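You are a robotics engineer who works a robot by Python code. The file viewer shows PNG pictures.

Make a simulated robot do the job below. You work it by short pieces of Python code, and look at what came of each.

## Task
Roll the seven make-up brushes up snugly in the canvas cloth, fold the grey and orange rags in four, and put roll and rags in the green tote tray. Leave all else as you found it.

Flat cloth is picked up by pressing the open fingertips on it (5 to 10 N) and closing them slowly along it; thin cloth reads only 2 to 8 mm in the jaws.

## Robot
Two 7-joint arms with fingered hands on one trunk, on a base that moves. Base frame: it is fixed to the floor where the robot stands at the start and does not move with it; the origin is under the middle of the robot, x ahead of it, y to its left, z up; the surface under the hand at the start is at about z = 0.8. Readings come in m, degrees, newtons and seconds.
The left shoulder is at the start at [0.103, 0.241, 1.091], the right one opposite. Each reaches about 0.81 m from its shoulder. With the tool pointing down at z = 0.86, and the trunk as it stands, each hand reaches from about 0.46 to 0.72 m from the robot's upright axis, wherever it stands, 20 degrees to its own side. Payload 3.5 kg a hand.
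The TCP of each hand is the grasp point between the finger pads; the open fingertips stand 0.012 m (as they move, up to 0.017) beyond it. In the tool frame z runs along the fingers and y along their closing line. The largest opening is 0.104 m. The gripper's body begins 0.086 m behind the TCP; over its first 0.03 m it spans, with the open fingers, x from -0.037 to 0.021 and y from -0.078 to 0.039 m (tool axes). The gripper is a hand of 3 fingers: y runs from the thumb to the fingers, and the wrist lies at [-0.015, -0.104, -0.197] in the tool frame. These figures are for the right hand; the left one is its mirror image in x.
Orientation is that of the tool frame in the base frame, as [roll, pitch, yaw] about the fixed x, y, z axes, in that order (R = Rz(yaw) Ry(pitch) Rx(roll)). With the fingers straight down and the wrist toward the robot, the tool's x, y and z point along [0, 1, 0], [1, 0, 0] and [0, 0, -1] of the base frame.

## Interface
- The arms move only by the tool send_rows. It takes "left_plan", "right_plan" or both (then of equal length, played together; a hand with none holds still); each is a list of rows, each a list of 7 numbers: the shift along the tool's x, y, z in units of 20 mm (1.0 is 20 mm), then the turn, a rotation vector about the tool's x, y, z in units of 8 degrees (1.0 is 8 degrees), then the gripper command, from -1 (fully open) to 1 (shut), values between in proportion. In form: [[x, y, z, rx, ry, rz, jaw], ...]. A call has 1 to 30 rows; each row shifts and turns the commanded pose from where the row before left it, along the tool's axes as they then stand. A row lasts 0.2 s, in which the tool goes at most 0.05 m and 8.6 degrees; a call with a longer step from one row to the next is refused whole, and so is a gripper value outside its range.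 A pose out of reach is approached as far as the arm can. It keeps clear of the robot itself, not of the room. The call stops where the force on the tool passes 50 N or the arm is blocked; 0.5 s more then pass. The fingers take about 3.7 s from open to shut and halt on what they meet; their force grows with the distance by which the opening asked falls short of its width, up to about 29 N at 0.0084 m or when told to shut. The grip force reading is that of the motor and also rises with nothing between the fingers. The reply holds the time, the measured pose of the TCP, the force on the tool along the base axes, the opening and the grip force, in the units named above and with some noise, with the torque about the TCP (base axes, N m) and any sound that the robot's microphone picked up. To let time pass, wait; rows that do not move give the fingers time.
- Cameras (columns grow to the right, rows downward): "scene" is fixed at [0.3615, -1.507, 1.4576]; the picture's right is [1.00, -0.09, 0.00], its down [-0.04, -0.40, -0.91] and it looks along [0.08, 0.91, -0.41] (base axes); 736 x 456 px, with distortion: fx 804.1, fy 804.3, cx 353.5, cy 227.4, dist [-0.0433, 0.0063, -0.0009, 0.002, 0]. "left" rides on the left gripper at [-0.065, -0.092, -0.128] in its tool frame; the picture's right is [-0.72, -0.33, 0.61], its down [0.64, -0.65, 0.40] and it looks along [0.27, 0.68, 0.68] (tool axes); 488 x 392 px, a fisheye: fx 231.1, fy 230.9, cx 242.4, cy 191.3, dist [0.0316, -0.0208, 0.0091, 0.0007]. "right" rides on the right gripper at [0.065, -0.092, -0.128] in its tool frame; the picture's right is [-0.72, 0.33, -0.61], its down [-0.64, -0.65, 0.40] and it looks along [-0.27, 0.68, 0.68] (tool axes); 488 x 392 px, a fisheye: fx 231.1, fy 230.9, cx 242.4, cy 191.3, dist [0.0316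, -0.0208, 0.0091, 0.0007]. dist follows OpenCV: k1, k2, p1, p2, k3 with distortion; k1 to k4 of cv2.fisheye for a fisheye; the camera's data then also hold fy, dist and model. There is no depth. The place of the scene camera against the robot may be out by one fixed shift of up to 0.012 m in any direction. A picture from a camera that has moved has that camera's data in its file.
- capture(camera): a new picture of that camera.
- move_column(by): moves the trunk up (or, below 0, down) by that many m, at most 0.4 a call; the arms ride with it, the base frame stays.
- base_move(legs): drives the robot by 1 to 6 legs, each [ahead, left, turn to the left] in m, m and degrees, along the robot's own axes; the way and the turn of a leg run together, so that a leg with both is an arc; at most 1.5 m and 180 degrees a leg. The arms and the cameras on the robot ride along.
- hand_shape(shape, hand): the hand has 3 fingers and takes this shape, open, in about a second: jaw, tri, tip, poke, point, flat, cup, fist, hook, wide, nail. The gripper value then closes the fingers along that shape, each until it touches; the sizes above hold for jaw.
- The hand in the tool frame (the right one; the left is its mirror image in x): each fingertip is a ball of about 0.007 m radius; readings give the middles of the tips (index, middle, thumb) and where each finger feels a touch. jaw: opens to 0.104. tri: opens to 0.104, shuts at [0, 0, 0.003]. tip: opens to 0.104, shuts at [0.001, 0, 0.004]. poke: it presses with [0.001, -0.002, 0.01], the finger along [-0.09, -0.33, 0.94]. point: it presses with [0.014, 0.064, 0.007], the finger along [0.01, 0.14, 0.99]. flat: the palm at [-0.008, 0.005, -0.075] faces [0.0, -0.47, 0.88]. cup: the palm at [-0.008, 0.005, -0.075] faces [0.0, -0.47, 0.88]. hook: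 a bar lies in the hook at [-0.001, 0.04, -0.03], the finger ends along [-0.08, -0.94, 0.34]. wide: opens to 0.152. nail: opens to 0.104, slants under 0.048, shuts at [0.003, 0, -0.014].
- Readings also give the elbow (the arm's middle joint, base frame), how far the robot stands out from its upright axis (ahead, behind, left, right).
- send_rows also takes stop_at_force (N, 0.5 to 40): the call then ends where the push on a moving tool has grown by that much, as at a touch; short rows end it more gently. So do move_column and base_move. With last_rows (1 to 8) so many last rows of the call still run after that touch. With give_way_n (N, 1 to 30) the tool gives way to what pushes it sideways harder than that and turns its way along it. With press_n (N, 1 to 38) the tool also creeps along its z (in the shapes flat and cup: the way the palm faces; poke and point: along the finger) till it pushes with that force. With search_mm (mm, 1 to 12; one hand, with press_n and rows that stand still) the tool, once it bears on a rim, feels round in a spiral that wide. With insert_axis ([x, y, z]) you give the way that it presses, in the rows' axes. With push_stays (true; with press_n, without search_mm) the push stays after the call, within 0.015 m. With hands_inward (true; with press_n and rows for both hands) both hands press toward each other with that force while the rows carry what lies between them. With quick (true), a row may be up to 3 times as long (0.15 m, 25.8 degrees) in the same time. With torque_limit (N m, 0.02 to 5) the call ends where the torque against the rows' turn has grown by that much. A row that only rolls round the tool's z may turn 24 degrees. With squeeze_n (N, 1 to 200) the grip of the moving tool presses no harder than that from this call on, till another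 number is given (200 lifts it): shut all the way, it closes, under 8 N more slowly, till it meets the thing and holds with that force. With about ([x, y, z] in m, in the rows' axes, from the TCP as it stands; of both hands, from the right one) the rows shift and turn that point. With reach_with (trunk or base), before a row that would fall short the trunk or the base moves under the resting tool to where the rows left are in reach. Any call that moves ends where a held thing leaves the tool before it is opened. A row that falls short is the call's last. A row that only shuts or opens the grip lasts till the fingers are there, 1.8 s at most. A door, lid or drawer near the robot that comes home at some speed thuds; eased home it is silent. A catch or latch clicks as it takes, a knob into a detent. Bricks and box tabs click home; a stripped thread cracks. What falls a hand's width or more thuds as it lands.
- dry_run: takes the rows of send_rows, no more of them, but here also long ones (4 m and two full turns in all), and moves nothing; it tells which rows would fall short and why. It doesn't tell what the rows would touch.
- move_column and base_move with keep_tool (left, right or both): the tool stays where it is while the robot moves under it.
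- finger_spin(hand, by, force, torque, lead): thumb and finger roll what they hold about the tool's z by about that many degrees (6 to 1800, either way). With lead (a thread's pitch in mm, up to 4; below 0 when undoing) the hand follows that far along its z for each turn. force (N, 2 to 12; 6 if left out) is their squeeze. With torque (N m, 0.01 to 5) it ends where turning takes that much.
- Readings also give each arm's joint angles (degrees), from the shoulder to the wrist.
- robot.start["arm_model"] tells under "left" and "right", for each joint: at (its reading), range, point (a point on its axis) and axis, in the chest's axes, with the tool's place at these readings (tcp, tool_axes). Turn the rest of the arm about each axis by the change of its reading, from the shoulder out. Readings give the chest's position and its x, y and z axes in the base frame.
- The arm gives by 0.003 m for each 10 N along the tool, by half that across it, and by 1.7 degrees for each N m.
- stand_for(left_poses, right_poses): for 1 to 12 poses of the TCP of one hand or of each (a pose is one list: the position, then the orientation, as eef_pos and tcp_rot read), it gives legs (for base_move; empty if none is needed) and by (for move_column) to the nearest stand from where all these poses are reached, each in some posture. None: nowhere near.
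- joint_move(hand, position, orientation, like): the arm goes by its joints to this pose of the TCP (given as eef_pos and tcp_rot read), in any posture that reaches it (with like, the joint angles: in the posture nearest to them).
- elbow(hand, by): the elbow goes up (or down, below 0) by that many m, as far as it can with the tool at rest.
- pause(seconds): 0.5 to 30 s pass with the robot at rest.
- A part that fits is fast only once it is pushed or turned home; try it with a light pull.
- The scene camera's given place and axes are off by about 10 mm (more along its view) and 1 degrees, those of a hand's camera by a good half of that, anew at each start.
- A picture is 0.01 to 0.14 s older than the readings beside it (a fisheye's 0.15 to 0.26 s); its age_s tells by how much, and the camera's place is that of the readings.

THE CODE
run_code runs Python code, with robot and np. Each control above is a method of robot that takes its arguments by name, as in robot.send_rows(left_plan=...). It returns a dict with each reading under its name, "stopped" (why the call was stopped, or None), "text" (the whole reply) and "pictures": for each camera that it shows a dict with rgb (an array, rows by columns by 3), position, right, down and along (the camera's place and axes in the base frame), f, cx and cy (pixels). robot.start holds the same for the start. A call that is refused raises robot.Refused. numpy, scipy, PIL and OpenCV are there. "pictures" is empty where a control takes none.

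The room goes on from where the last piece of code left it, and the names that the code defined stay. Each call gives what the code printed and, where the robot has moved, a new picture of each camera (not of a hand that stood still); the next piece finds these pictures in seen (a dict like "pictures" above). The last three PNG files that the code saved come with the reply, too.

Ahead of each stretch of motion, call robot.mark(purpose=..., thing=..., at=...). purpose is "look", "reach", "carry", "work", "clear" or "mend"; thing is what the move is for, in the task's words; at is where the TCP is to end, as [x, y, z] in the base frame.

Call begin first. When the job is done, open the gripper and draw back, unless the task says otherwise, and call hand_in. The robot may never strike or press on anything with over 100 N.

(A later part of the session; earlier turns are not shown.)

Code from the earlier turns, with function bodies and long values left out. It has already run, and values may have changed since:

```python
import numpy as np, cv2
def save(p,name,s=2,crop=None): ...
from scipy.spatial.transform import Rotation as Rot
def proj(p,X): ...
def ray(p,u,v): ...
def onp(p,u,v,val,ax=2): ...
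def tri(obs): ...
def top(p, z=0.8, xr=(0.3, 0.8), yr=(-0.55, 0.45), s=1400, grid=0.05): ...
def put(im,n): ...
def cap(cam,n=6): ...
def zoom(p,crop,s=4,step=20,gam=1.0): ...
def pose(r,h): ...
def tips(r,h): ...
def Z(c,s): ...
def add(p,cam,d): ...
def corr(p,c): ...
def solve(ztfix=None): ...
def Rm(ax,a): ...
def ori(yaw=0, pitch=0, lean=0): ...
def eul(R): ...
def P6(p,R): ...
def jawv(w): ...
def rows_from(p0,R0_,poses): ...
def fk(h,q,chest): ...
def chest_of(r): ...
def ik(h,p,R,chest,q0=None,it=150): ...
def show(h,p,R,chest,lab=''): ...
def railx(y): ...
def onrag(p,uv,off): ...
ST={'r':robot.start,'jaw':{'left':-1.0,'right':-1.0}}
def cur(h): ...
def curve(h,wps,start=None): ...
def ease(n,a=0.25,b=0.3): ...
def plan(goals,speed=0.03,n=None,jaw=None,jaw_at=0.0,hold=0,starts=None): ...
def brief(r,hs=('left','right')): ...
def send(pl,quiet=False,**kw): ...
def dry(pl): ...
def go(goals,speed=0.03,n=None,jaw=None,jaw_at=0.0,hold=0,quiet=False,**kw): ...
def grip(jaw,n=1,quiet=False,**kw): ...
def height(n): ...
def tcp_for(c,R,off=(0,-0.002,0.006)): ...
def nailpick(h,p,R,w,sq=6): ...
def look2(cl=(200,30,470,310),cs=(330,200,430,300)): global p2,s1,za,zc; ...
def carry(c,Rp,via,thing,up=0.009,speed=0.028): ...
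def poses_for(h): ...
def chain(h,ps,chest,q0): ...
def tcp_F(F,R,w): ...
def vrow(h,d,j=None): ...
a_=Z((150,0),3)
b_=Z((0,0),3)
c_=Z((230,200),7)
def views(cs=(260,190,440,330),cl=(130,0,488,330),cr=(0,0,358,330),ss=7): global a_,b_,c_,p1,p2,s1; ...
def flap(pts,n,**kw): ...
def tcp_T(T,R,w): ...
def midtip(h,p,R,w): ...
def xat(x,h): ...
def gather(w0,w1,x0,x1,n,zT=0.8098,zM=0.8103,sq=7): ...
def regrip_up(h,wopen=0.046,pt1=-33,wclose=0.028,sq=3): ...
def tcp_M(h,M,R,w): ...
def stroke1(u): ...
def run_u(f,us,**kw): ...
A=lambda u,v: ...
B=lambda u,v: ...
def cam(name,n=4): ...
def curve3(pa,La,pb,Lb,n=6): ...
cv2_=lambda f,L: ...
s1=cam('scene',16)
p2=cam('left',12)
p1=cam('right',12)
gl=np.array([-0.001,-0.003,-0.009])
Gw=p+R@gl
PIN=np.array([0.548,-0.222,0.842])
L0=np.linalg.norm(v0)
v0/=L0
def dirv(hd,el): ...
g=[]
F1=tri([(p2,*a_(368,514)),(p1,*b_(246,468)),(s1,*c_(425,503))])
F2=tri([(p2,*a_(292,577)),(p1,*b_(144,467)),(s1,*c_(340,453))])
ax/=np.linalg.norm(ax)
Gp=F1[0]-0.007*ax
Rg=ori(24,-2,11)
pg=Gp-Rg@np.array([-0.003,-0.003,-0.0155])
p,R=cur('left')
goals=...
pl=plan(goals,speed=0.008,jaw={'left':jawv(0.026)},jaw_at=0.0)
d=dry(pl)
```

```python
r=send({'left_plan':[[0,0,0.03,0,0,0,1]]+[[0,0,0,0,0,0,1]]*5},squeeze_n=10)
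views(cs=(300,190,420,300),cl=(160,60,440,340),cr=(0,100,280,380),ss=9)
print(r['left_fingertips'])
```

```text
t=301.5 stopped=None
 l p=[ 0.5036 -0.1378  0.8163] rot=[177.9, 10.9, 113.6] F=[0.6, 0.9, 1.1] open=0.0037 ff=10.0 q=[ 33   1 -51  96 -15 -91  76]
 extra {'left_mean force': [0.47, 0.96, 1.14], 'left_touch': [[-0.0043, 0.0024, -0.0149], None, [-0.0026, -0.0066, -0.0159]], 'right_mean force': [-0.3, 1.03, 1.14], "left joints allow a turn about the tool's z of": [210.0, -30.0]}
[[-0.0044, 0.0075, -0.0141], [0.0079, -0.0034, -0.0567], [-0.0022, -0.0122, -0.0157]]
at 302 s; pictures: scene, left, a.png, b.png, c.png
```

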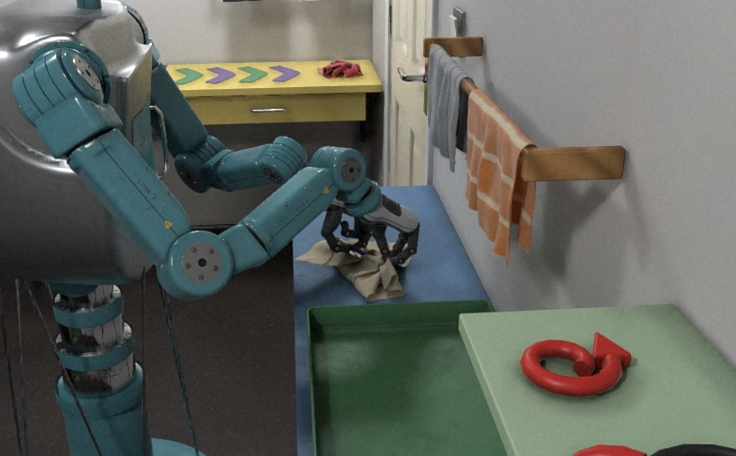

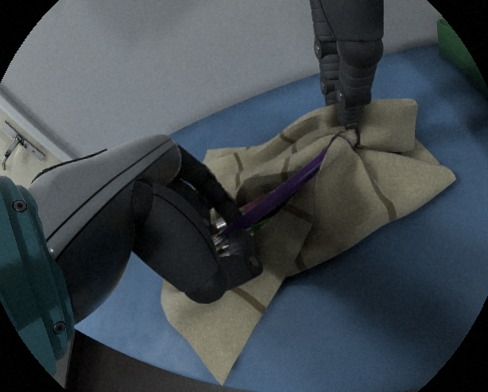

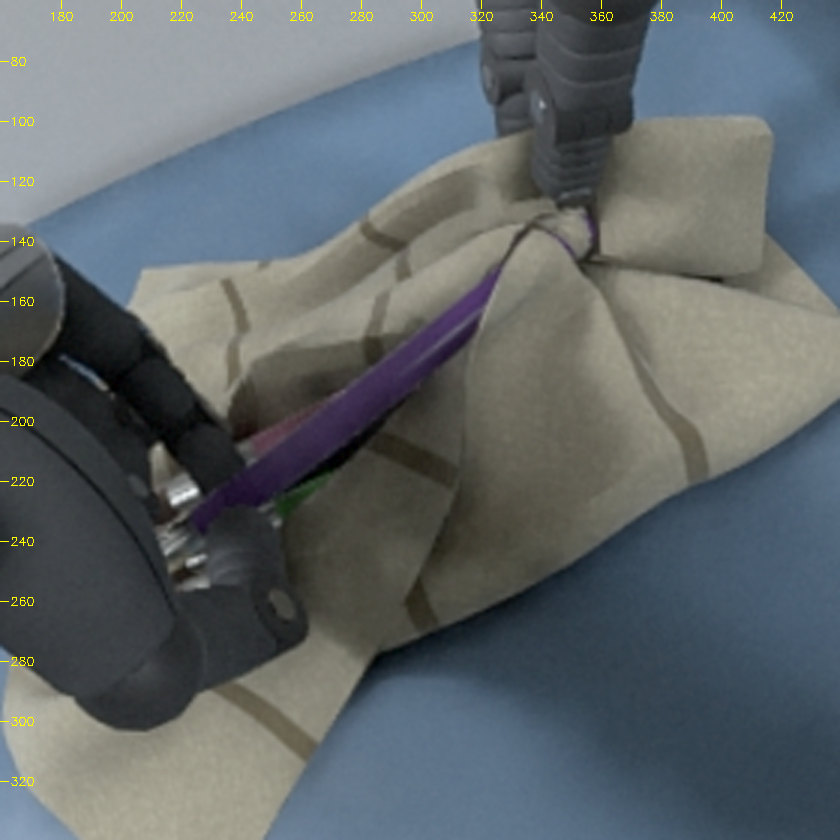

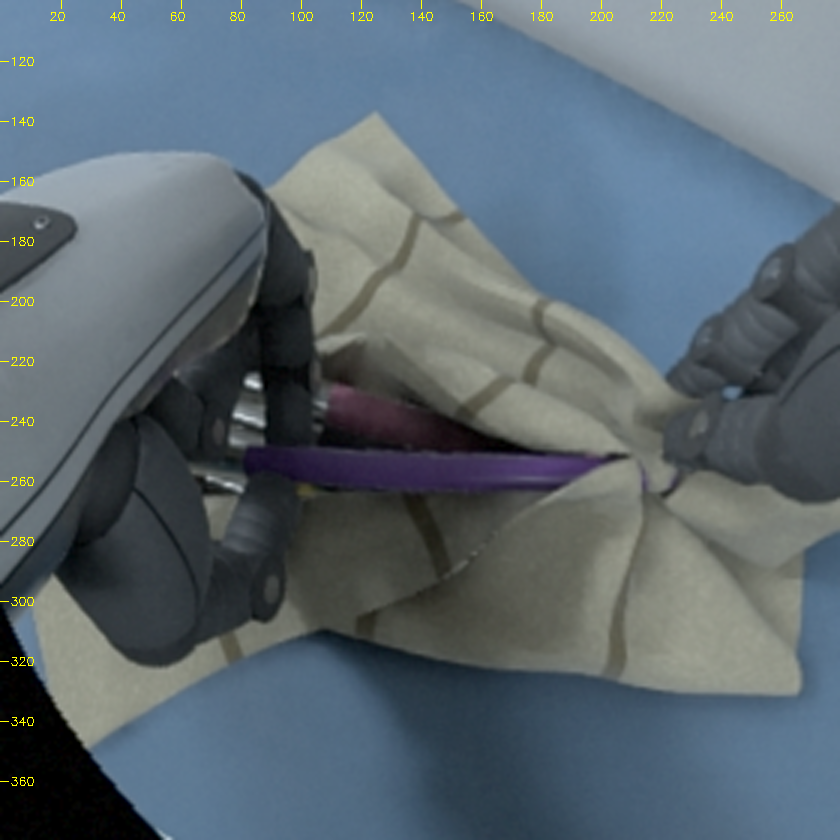

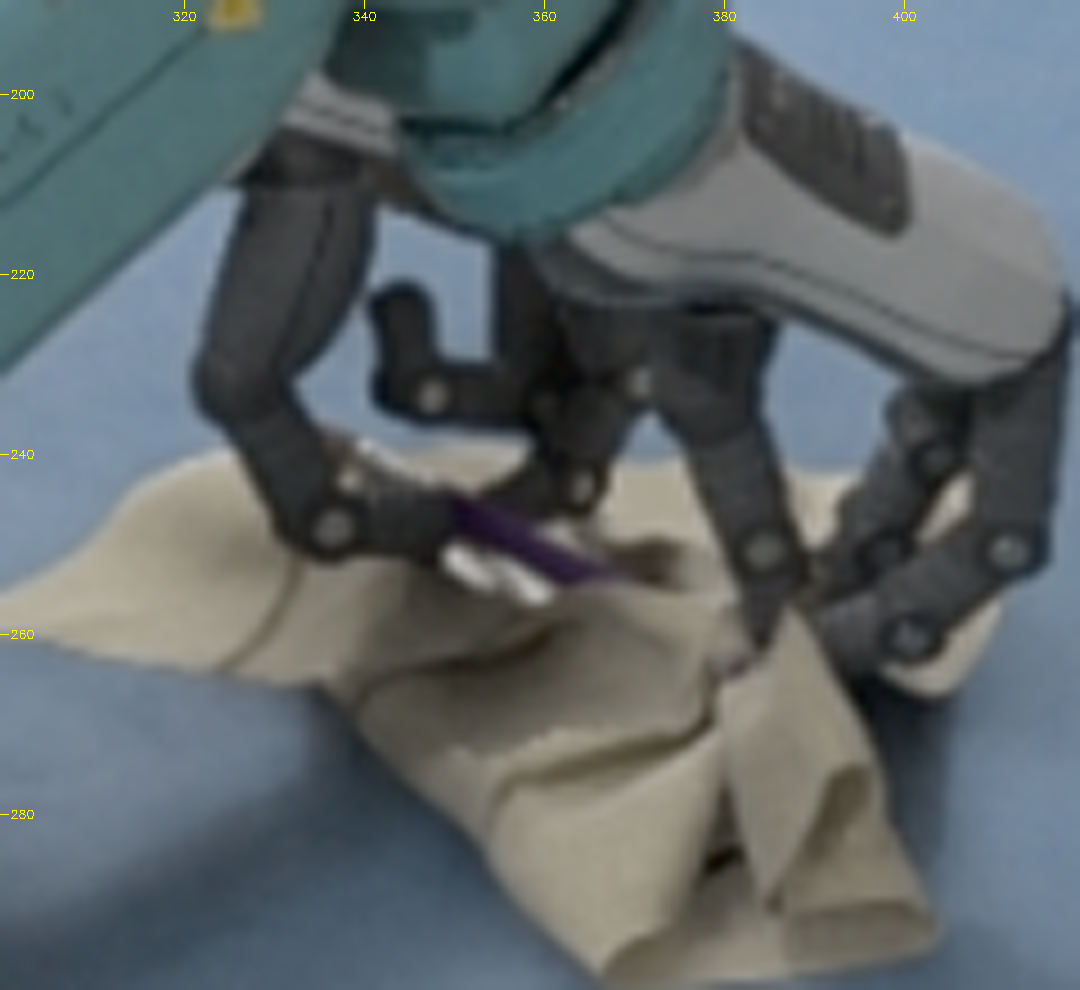

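```python
robot.mark(purpose='mend',thing='purple brush, draw it out of the cloth',at=[0.478,-0.097,0.82])
v=dirv(122,3)
pl={'left_plan':[vrow('left',v*0.003,1)]*16}
r=send(pl,stop_at_force=7)
views(cs=(300,190,420,300),cl=(160,60,440,340),cr=(0,100,280,380),ss=9)
print(r['left_fingertips'])
```

```text
t=306.0 stopped=None
 l p=[ 0.4783 -0.0969  0.8185] rot=[177.9, 10.9, 113.6] F=[1.1, 0.4, -0.1] open=0.0000 ff=9.8 q=[ 29   8 -50 107 -14 -94  75]
 extra {'left_touch': [None, [0.0086, -0.0006, -0.0318], None], "left joints allow a turn about the tool's z of": [260.0, -40.0]}
[[-0.0045, 0.0022, -0.0154], [0.0079, -0.0021, -0.059], [-0.003, -0.0075, -0.016]]
at 307 s; pictures: scene, left, a.png, b.png, c.png
```

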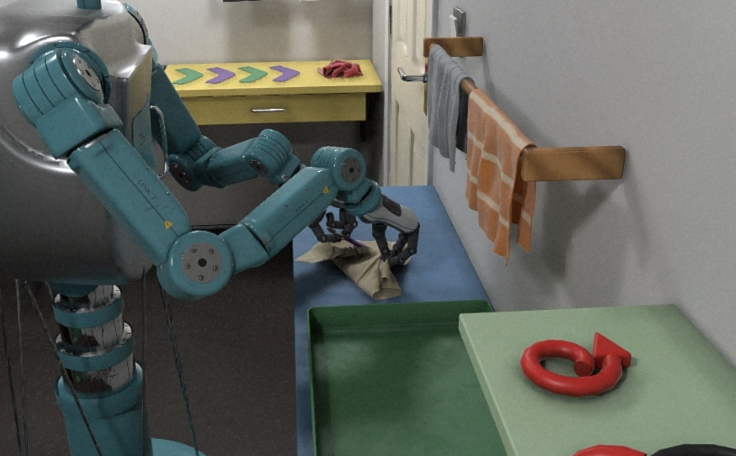

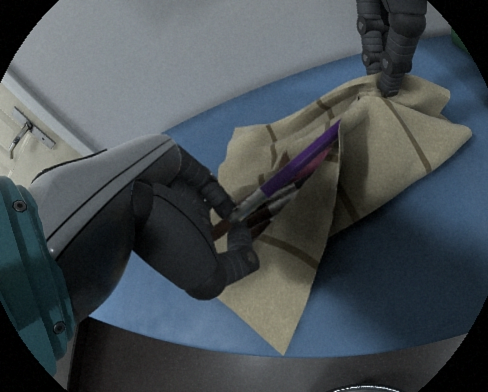

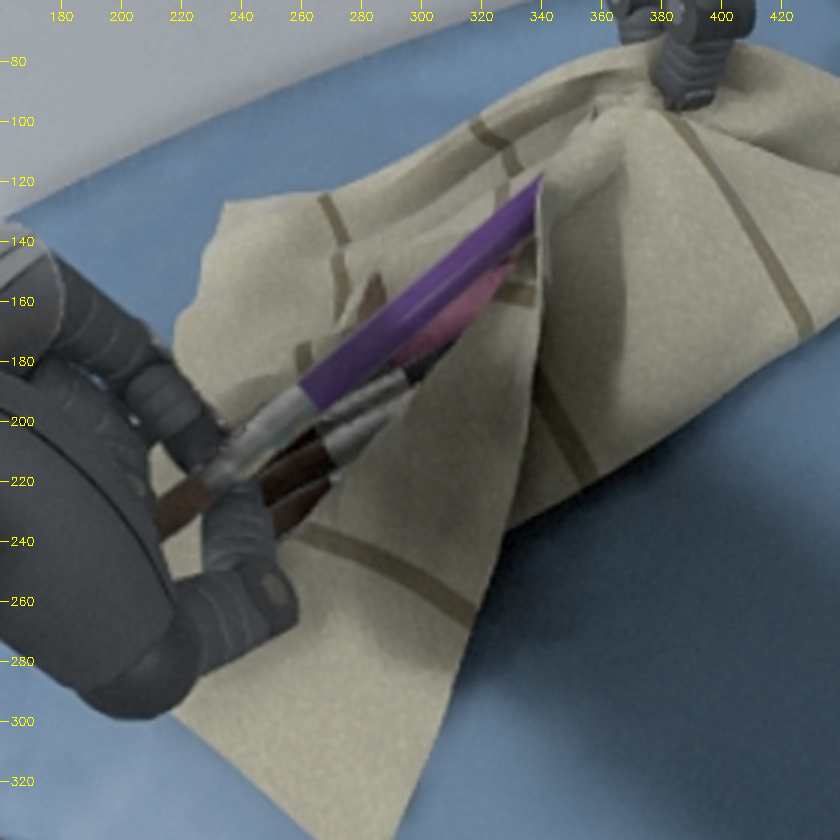

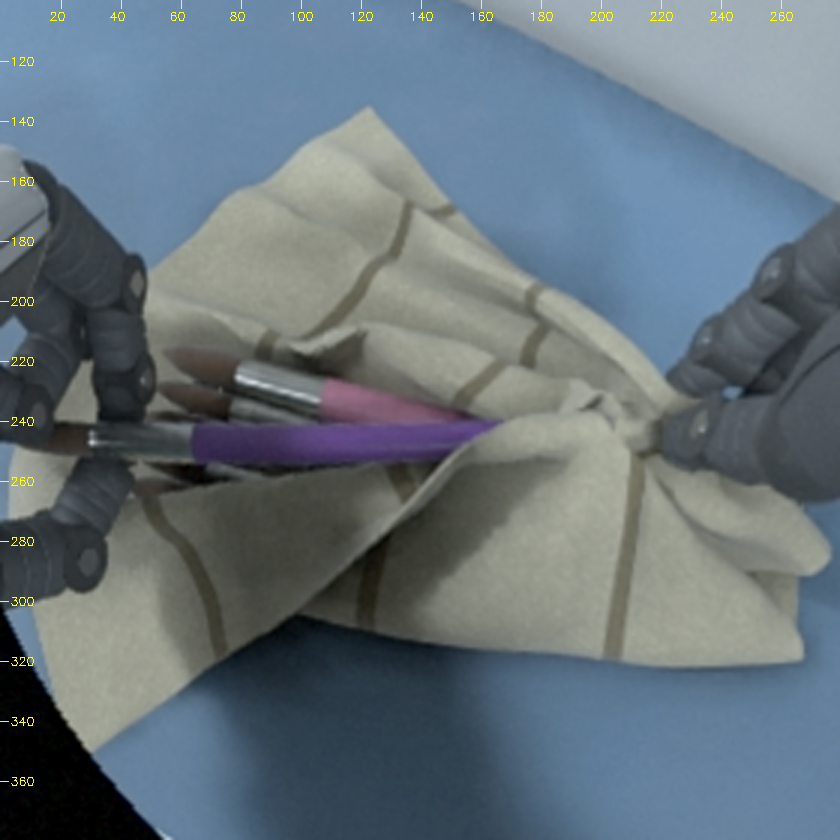

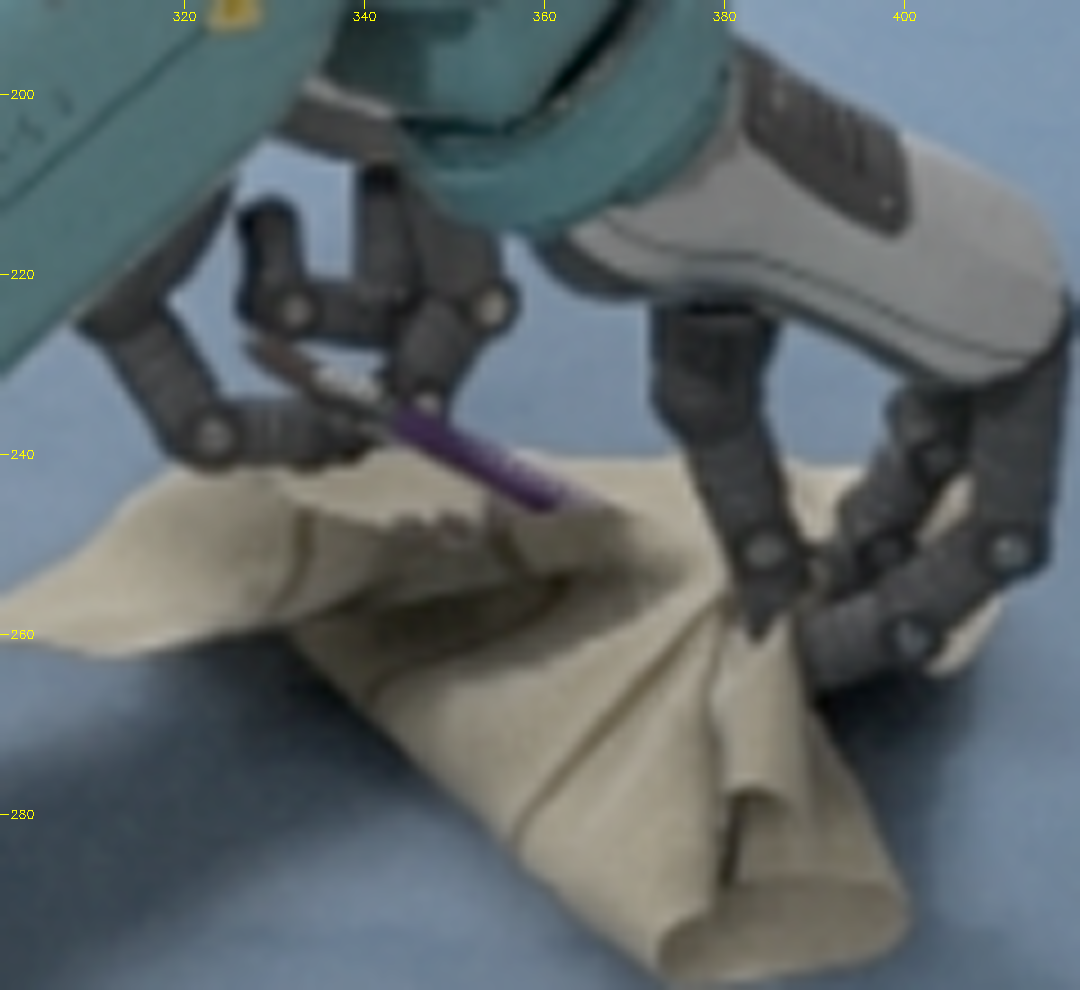

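```python
F1=tri([(p2,*a_(312,396)),(p1,*b_(193,443)),(s1,*c_(398,420))]); F2=tri([(p2,*a_(205,483)),(p1,*b_(90,440)),(s1,*c_(315,372))])
print(F1,F2)
ax=F2[0]-F1[0]; ax/=np.linalg.norm(ax); print(ax)
s1=cam('scene',16); p2=cam('left',8); p1=cam('right',8)
for L_ in [0.08,0.09,0.1,0.11]: X_=F1[0]-L_*ax; print(L_,X_,proj(p2,X_),proj(p1,X_),proj(s1,X_))
put(zoom(p2,(315,65,405,145),11,gam=0.9),'a.png'); put(zoom(p1,(150,205,240,285),11,gam=0.9),'b.png'); put(zoom(s1,(350,235,415,305),14,gam=0.7),'c.png')
```

```text
(array([ 0.4913, -0.1231,  0.8466]), [array([-0.3,  0.9]), array([0.3, 0.6]), array([ 0.3, -0.3])]) (array([ 0.4757, -0.0994,  0.8477]), [array([-0.4,  0.5]), array([0.2, 0.4]), array([ 0.2, -0.1])])
[-0.5497  0.8345  0.0391]
0.08 [ 0.5353 -0.1898  0.8434] [351.3381 120.3159] [170.6124 246.3285] [371.7819 251.1609]
0.09 [ 0.5407 -0.1982  0.843 ] [360.0512 113.0216] [183.5389 245.6651] [375.3962 253.1519]
0.1 [ 0.5462 -0.2065  0.8426] [368.2151 106.1578] [196.1282 244.9242] [379.0454 255.162 ]
0.11 [ 0.5517 -0.2149  0.8423] [375.85    99.7125] [208.3271 244.1182] [382.7297 257.1914]
at 312 s; pictures: a.png, b.png, c.png
```

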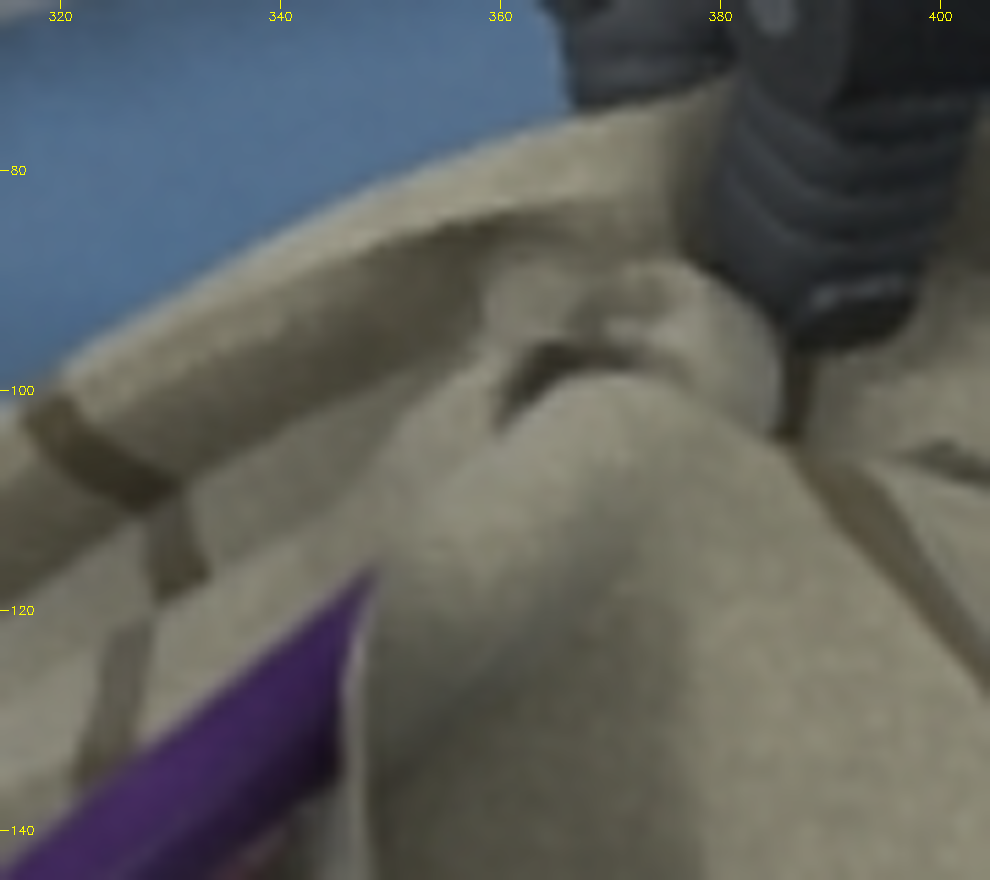

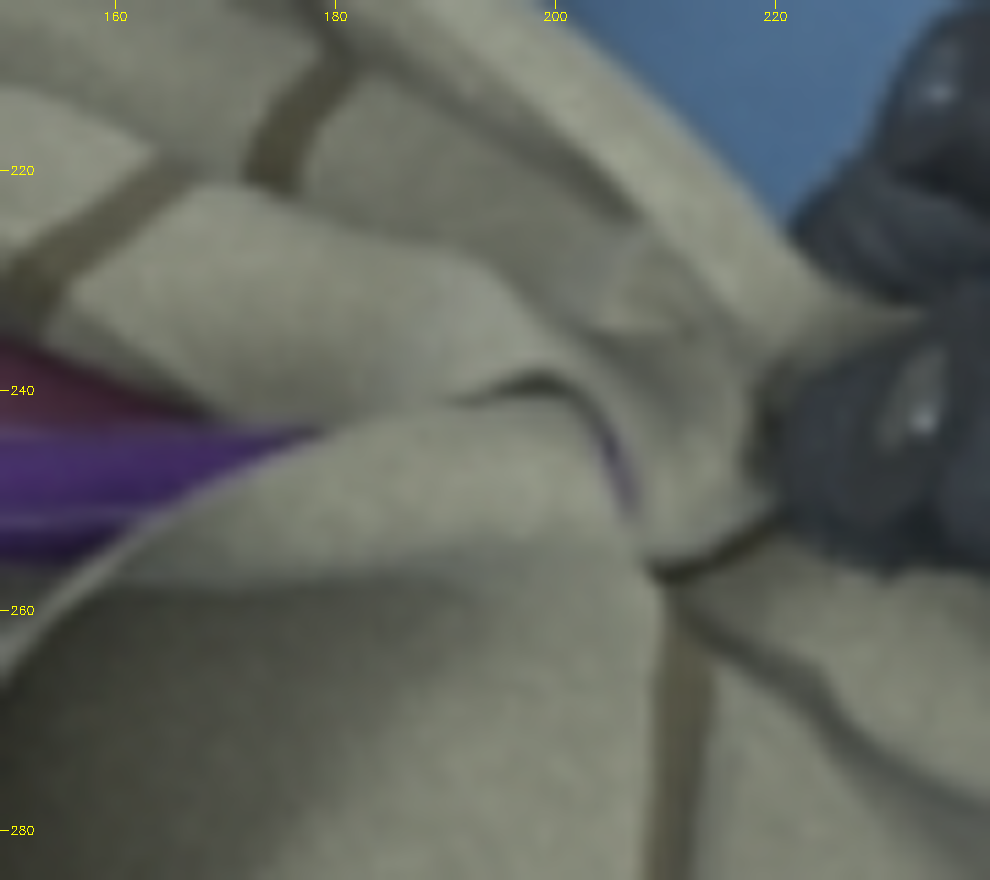

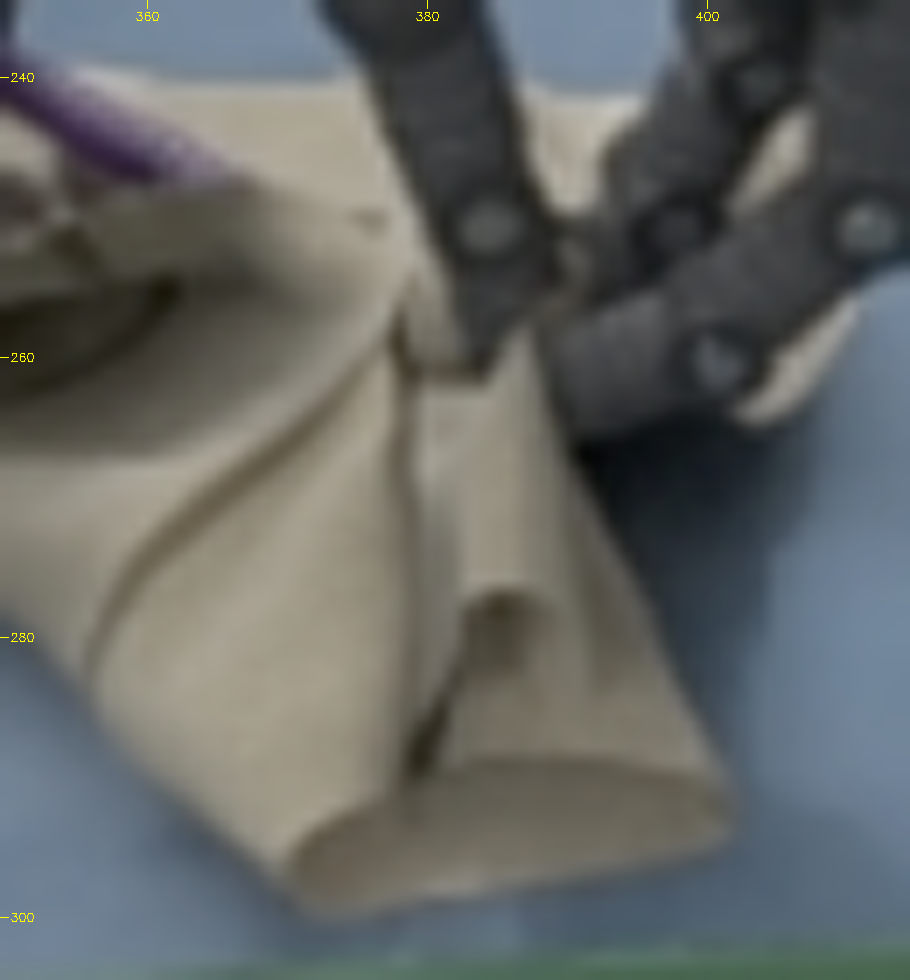

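```python
robot.mark(purpose='mend',thing='purple brush, swing it round for a firm grip',at=[0.512,-0.083,0.815])
p,R=cur('left'); pr,Rr_=cur('right')
goals={'left':[(p+np.array([0.018,0.008,-0.003]),ori(19,-2,11)),(p+np.array([0.038,0.013,-0.004]),ori(14,-2,10))],'right':[(pr,ori(5,3,-22)),(pr,ori(12,3,-28))]}
pl=plan(goals,speed=0.008); d=dry(pl)
if 'every row' in d:
    r=send(pl)
    r=robot.hand_shape(shape='jaw',hand='left'); ST['r']={**ST['r'],**r}; ST['jaw']['left']=-1
    views(cs=(300,190,420,300),cl=(160,60,440,340),cr=(0,100,280,380),ss=9)
```

```text
13 rows: every row is in reach
left fingertips at the last pose, as now bent (base frame): [[0.518, -0.087, 0.829], [0.508, -0.067, 0.871], [0.509, -0.086, 0.83]]
right fingertips at the last pose, as now bent (base frame): [[0.565, -0.223, 0.853], [0.566, -0.239, 0.845], [0.555, -0.231, 0.85]]
t=314.2 stopped=stopped in row 10 (left hand): the held thing left the tool; the commanded pose is now the measured one
 l p=[ 0.5098 -0.0851  0.8145] rot=[177.9, 10.6, 105.2] F=[-0.4, 1.1, 0.2] open=0.0000 ff=9.9 q=[ 32  12 -48 104  -5 -85  68]
 r p=[ 0.563  -0.2314  0.8528] rot=[-176.6, -26.0, 98.5] F=[0.8, 0.4, 1.5] open=0.0000 ff=12.8 q=[ 39  20 -30  92  41 -68  30]
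 extra {"left joints allow a turn about the tool's z of": [230.0, -60.0], "right joints allow a turn about the tool's z of": [120.0, -90.0], 'stopped in row 10 (left hand)': 'the held thing left the tool; the commanded pose is now the measured one'}
at 316 s; pictures: scene, right, left, a.png, b.png, c.png
```

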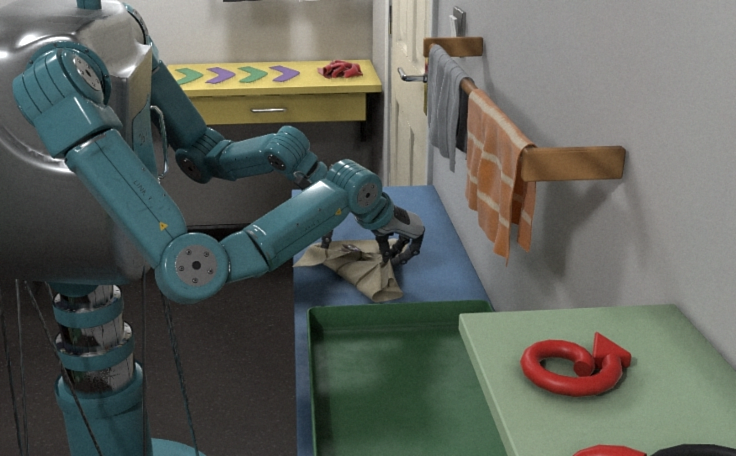

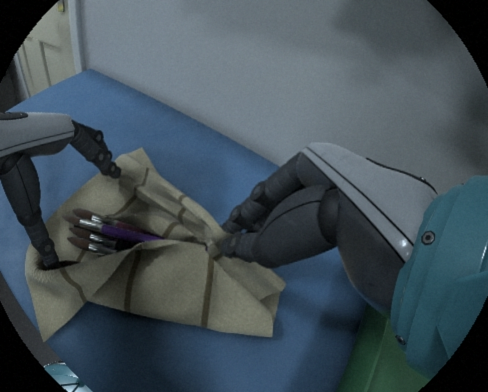

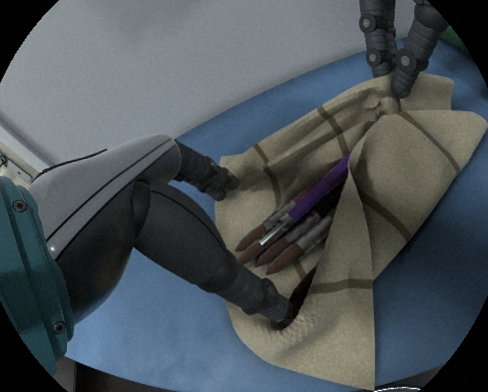

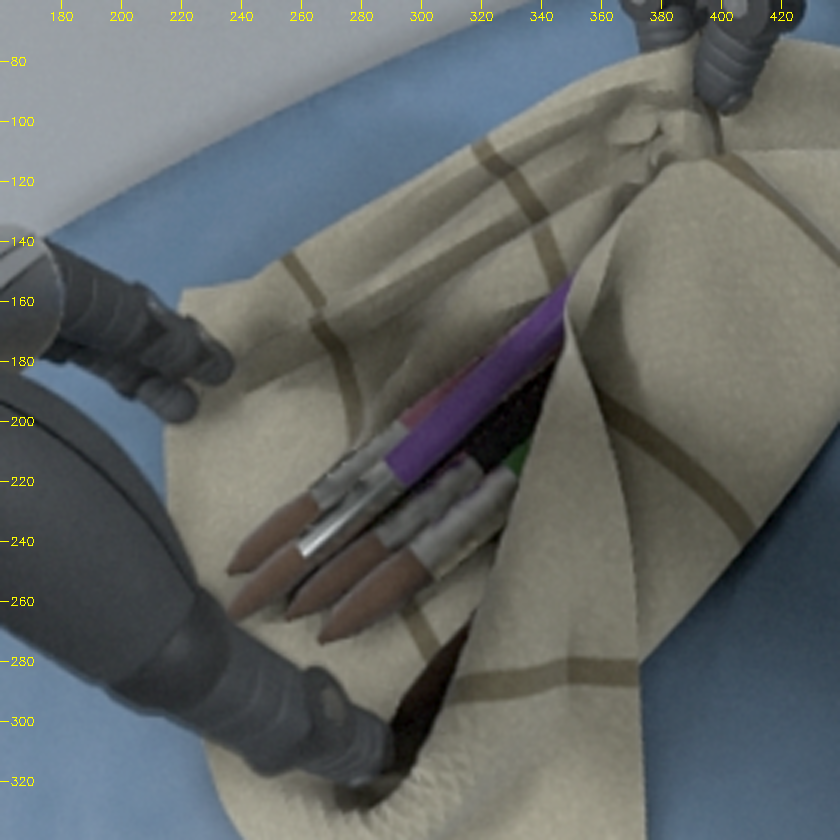

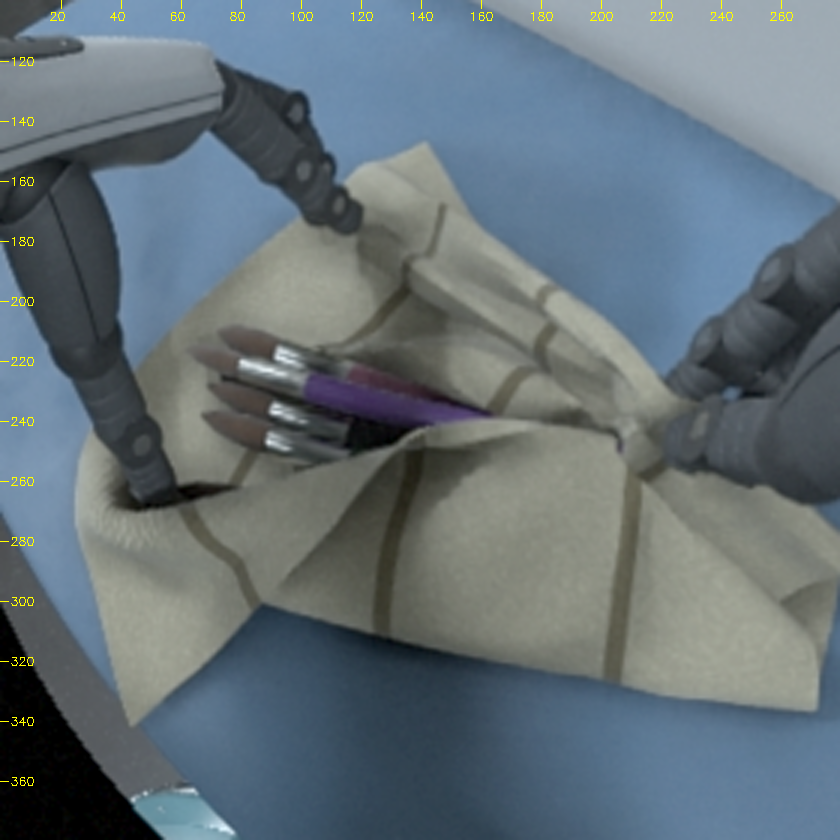

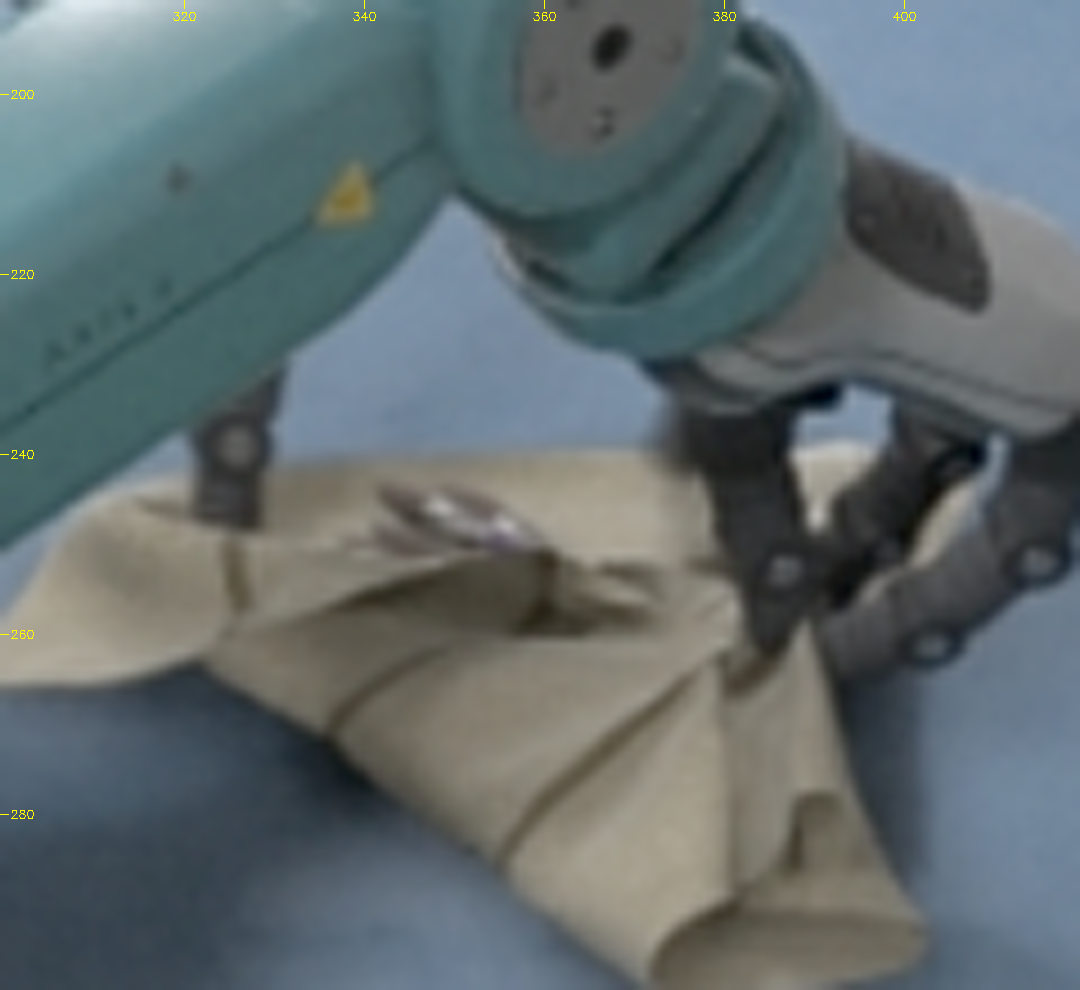

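```python
F1=tri([(p2,*a_(397,472)),(p1,*b_(306,386))]); F2=tri([(p2,*a_(302,551)),(p1,*b_(240,367))])
print(F1,F2)
print('pin',tri([(p2,*a_(668,158)),(p1,*b_(618,440))]))
ax=F2[0]-F1[0]; ax/=np.linalg.norm(ax); print(ax,np.linalg.norm(F1[0]-F2[0]))
print('pink j',tri([(p2,*a_(408,418)),(p1,*b_(352,373))]),'black j',tri([(p2,*a_(473,463)),(p1,*b_(348,430))]))
print('pink h',tri([(p2,*a_(316,500)),(p1,*b_(276,352))]),'black h',tri([(p2,*a_(380,545)),(p1,*b_(270,409))]),'green h',tri([(p2,*a_(422,565)),(p1,*b_(267,441))]))
print('flap mid',tri([(p2,*a_(598,395)),(p1,*b_(413,440))]))
print(tips(ST['r'],'left'), ST['r'].get('left_touch'), ST['r']['left_force'])
put(top(p2,0.81,(0.38,0.66),(-0.32,0.0),3000,0.02),'a.png')
```

```text
(array([ 0.5103, -0.1221,  0.8182]), [array([0.1, 0. ]), array([-0., -0.])]) (array([ 0.5002, -0.0961,  0.8151]), [array([0.6, 0.3]), array([-0.1, -0.5])])
pin (array([ 0.5524, -0.2121,  0.8338]), [array([2. , 1.1]), array([-0.2, -1.9])])
[-0.36    0.9264 -0.1103] 0.02805884495819017
pink j (array([ 0.5249, -0.1277,  0.8148]), [array([1. , 0.6]), array([-0.1, -0.9])]) black j (array([ 0.5107, -0.1385,  0.8091]), [array([0.6, 0.4]), array([-0. , -0.5])])
pink h (array([ 0.5127, -0.101 ,  0.8141]), [array([0.6, 0.3]), array([-0.1, -0.5])]) black h (array([ 0.498 , -0.1131,  0.8102]), [array([0.6, 0.4]), array([-0. , -0.5])]) green h (array([ 0.4896, -0.1216,  0.8112]), [array([0.5, 0.3]), array([-0. , -0.4])])
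flap mid (array([ 0.5141, -0.1667,  0.8211]), [array([-6.6, -5.2]), array([-0.4,  6.3])])
[[ 0.5628 -0.0751  0.8127]
 [ 0.5544 -0.0617  0.8104]
 [ 0.4557 -0.0995  0.8114]] None [0.5, 1.0, 0.4]
at 316 s; pictures: a.png
```

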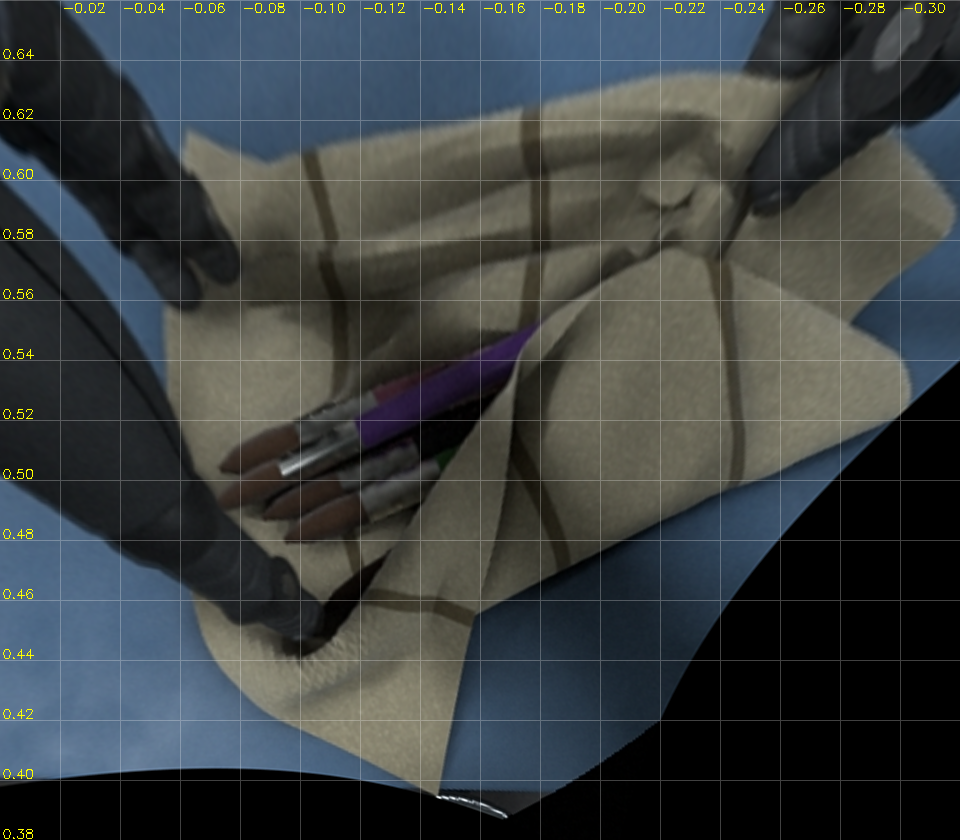

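```python
robot.mark(purpose='mend',thing='purple brush, grip the handle',at=[0.517,-0.137,0.835])
p,R=cur('left'); pr,Rr_=cur('right')
Rg=ori(22,-4,14)
goals={'left':[(p+np.array([0,0,0.03]),R),(np.array([0.512,-0.112,0.86]),ori(20,-4,13)),(np.array([0.515,-0.131,0.858]),Rg)],'right':[(pr+np.array([0,0,0.005]),Rr_),(pr+np.array([-0.001,0.001,0.012]),ori(12,3,-28)),(pr+np.array([-0.002,0.002,0.015]),ori(12,3,-28))]}
pl=plan(goals,speed=0.007,jaw={'left':jawv(0.03)},jaw_at=0.2); d=dry(pl)
if 'every row' in d:
    r=send(pl)
    views(cs=(300,190,420,300),cl=(160,60,440,340),cr=(0,100,280,380),ss=9)
```

```text
15 rows: every row is in reach
left fingertips at the last pose, as now bent (base frame): [[0.57, -0.116, 0.86], [0.566, -0.1, 0.856], [0.46, -0.154, 0.852]]
right fingertips at the last pose, as now bent (base frame): [[0.562, -0.221, 0.867], [0.564, -0.237, 0.86], [0.554, -0.229, 0.865]]
t=319.3 stopped=None
 l p=[ 0.515  -0.1312  0.8579] rot=[175.7, 14.2, 110.9] F=[0.6, 1.2, 0.2] open=0.0281 ff=0.1 q=[ 35   3 -49 102 -13 -92  73]
 r p=[ 0.5612 -0.2296  0.8678] rot=[-176.7, -27.9, 100.4] F=[1.0, 1.0, 0.5] open=0.0000 ff=11.8 q=[ 40  21 -29  93  45 -69  28]
 extra {"left joints allow a turn about the tool's z of": [240.0, -40.0], "right joints allow a turn about the tool's z of": [120.0, -90.0]}
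at 319 s; pictures: scene, right, left, a.png, b.png, c.png
```

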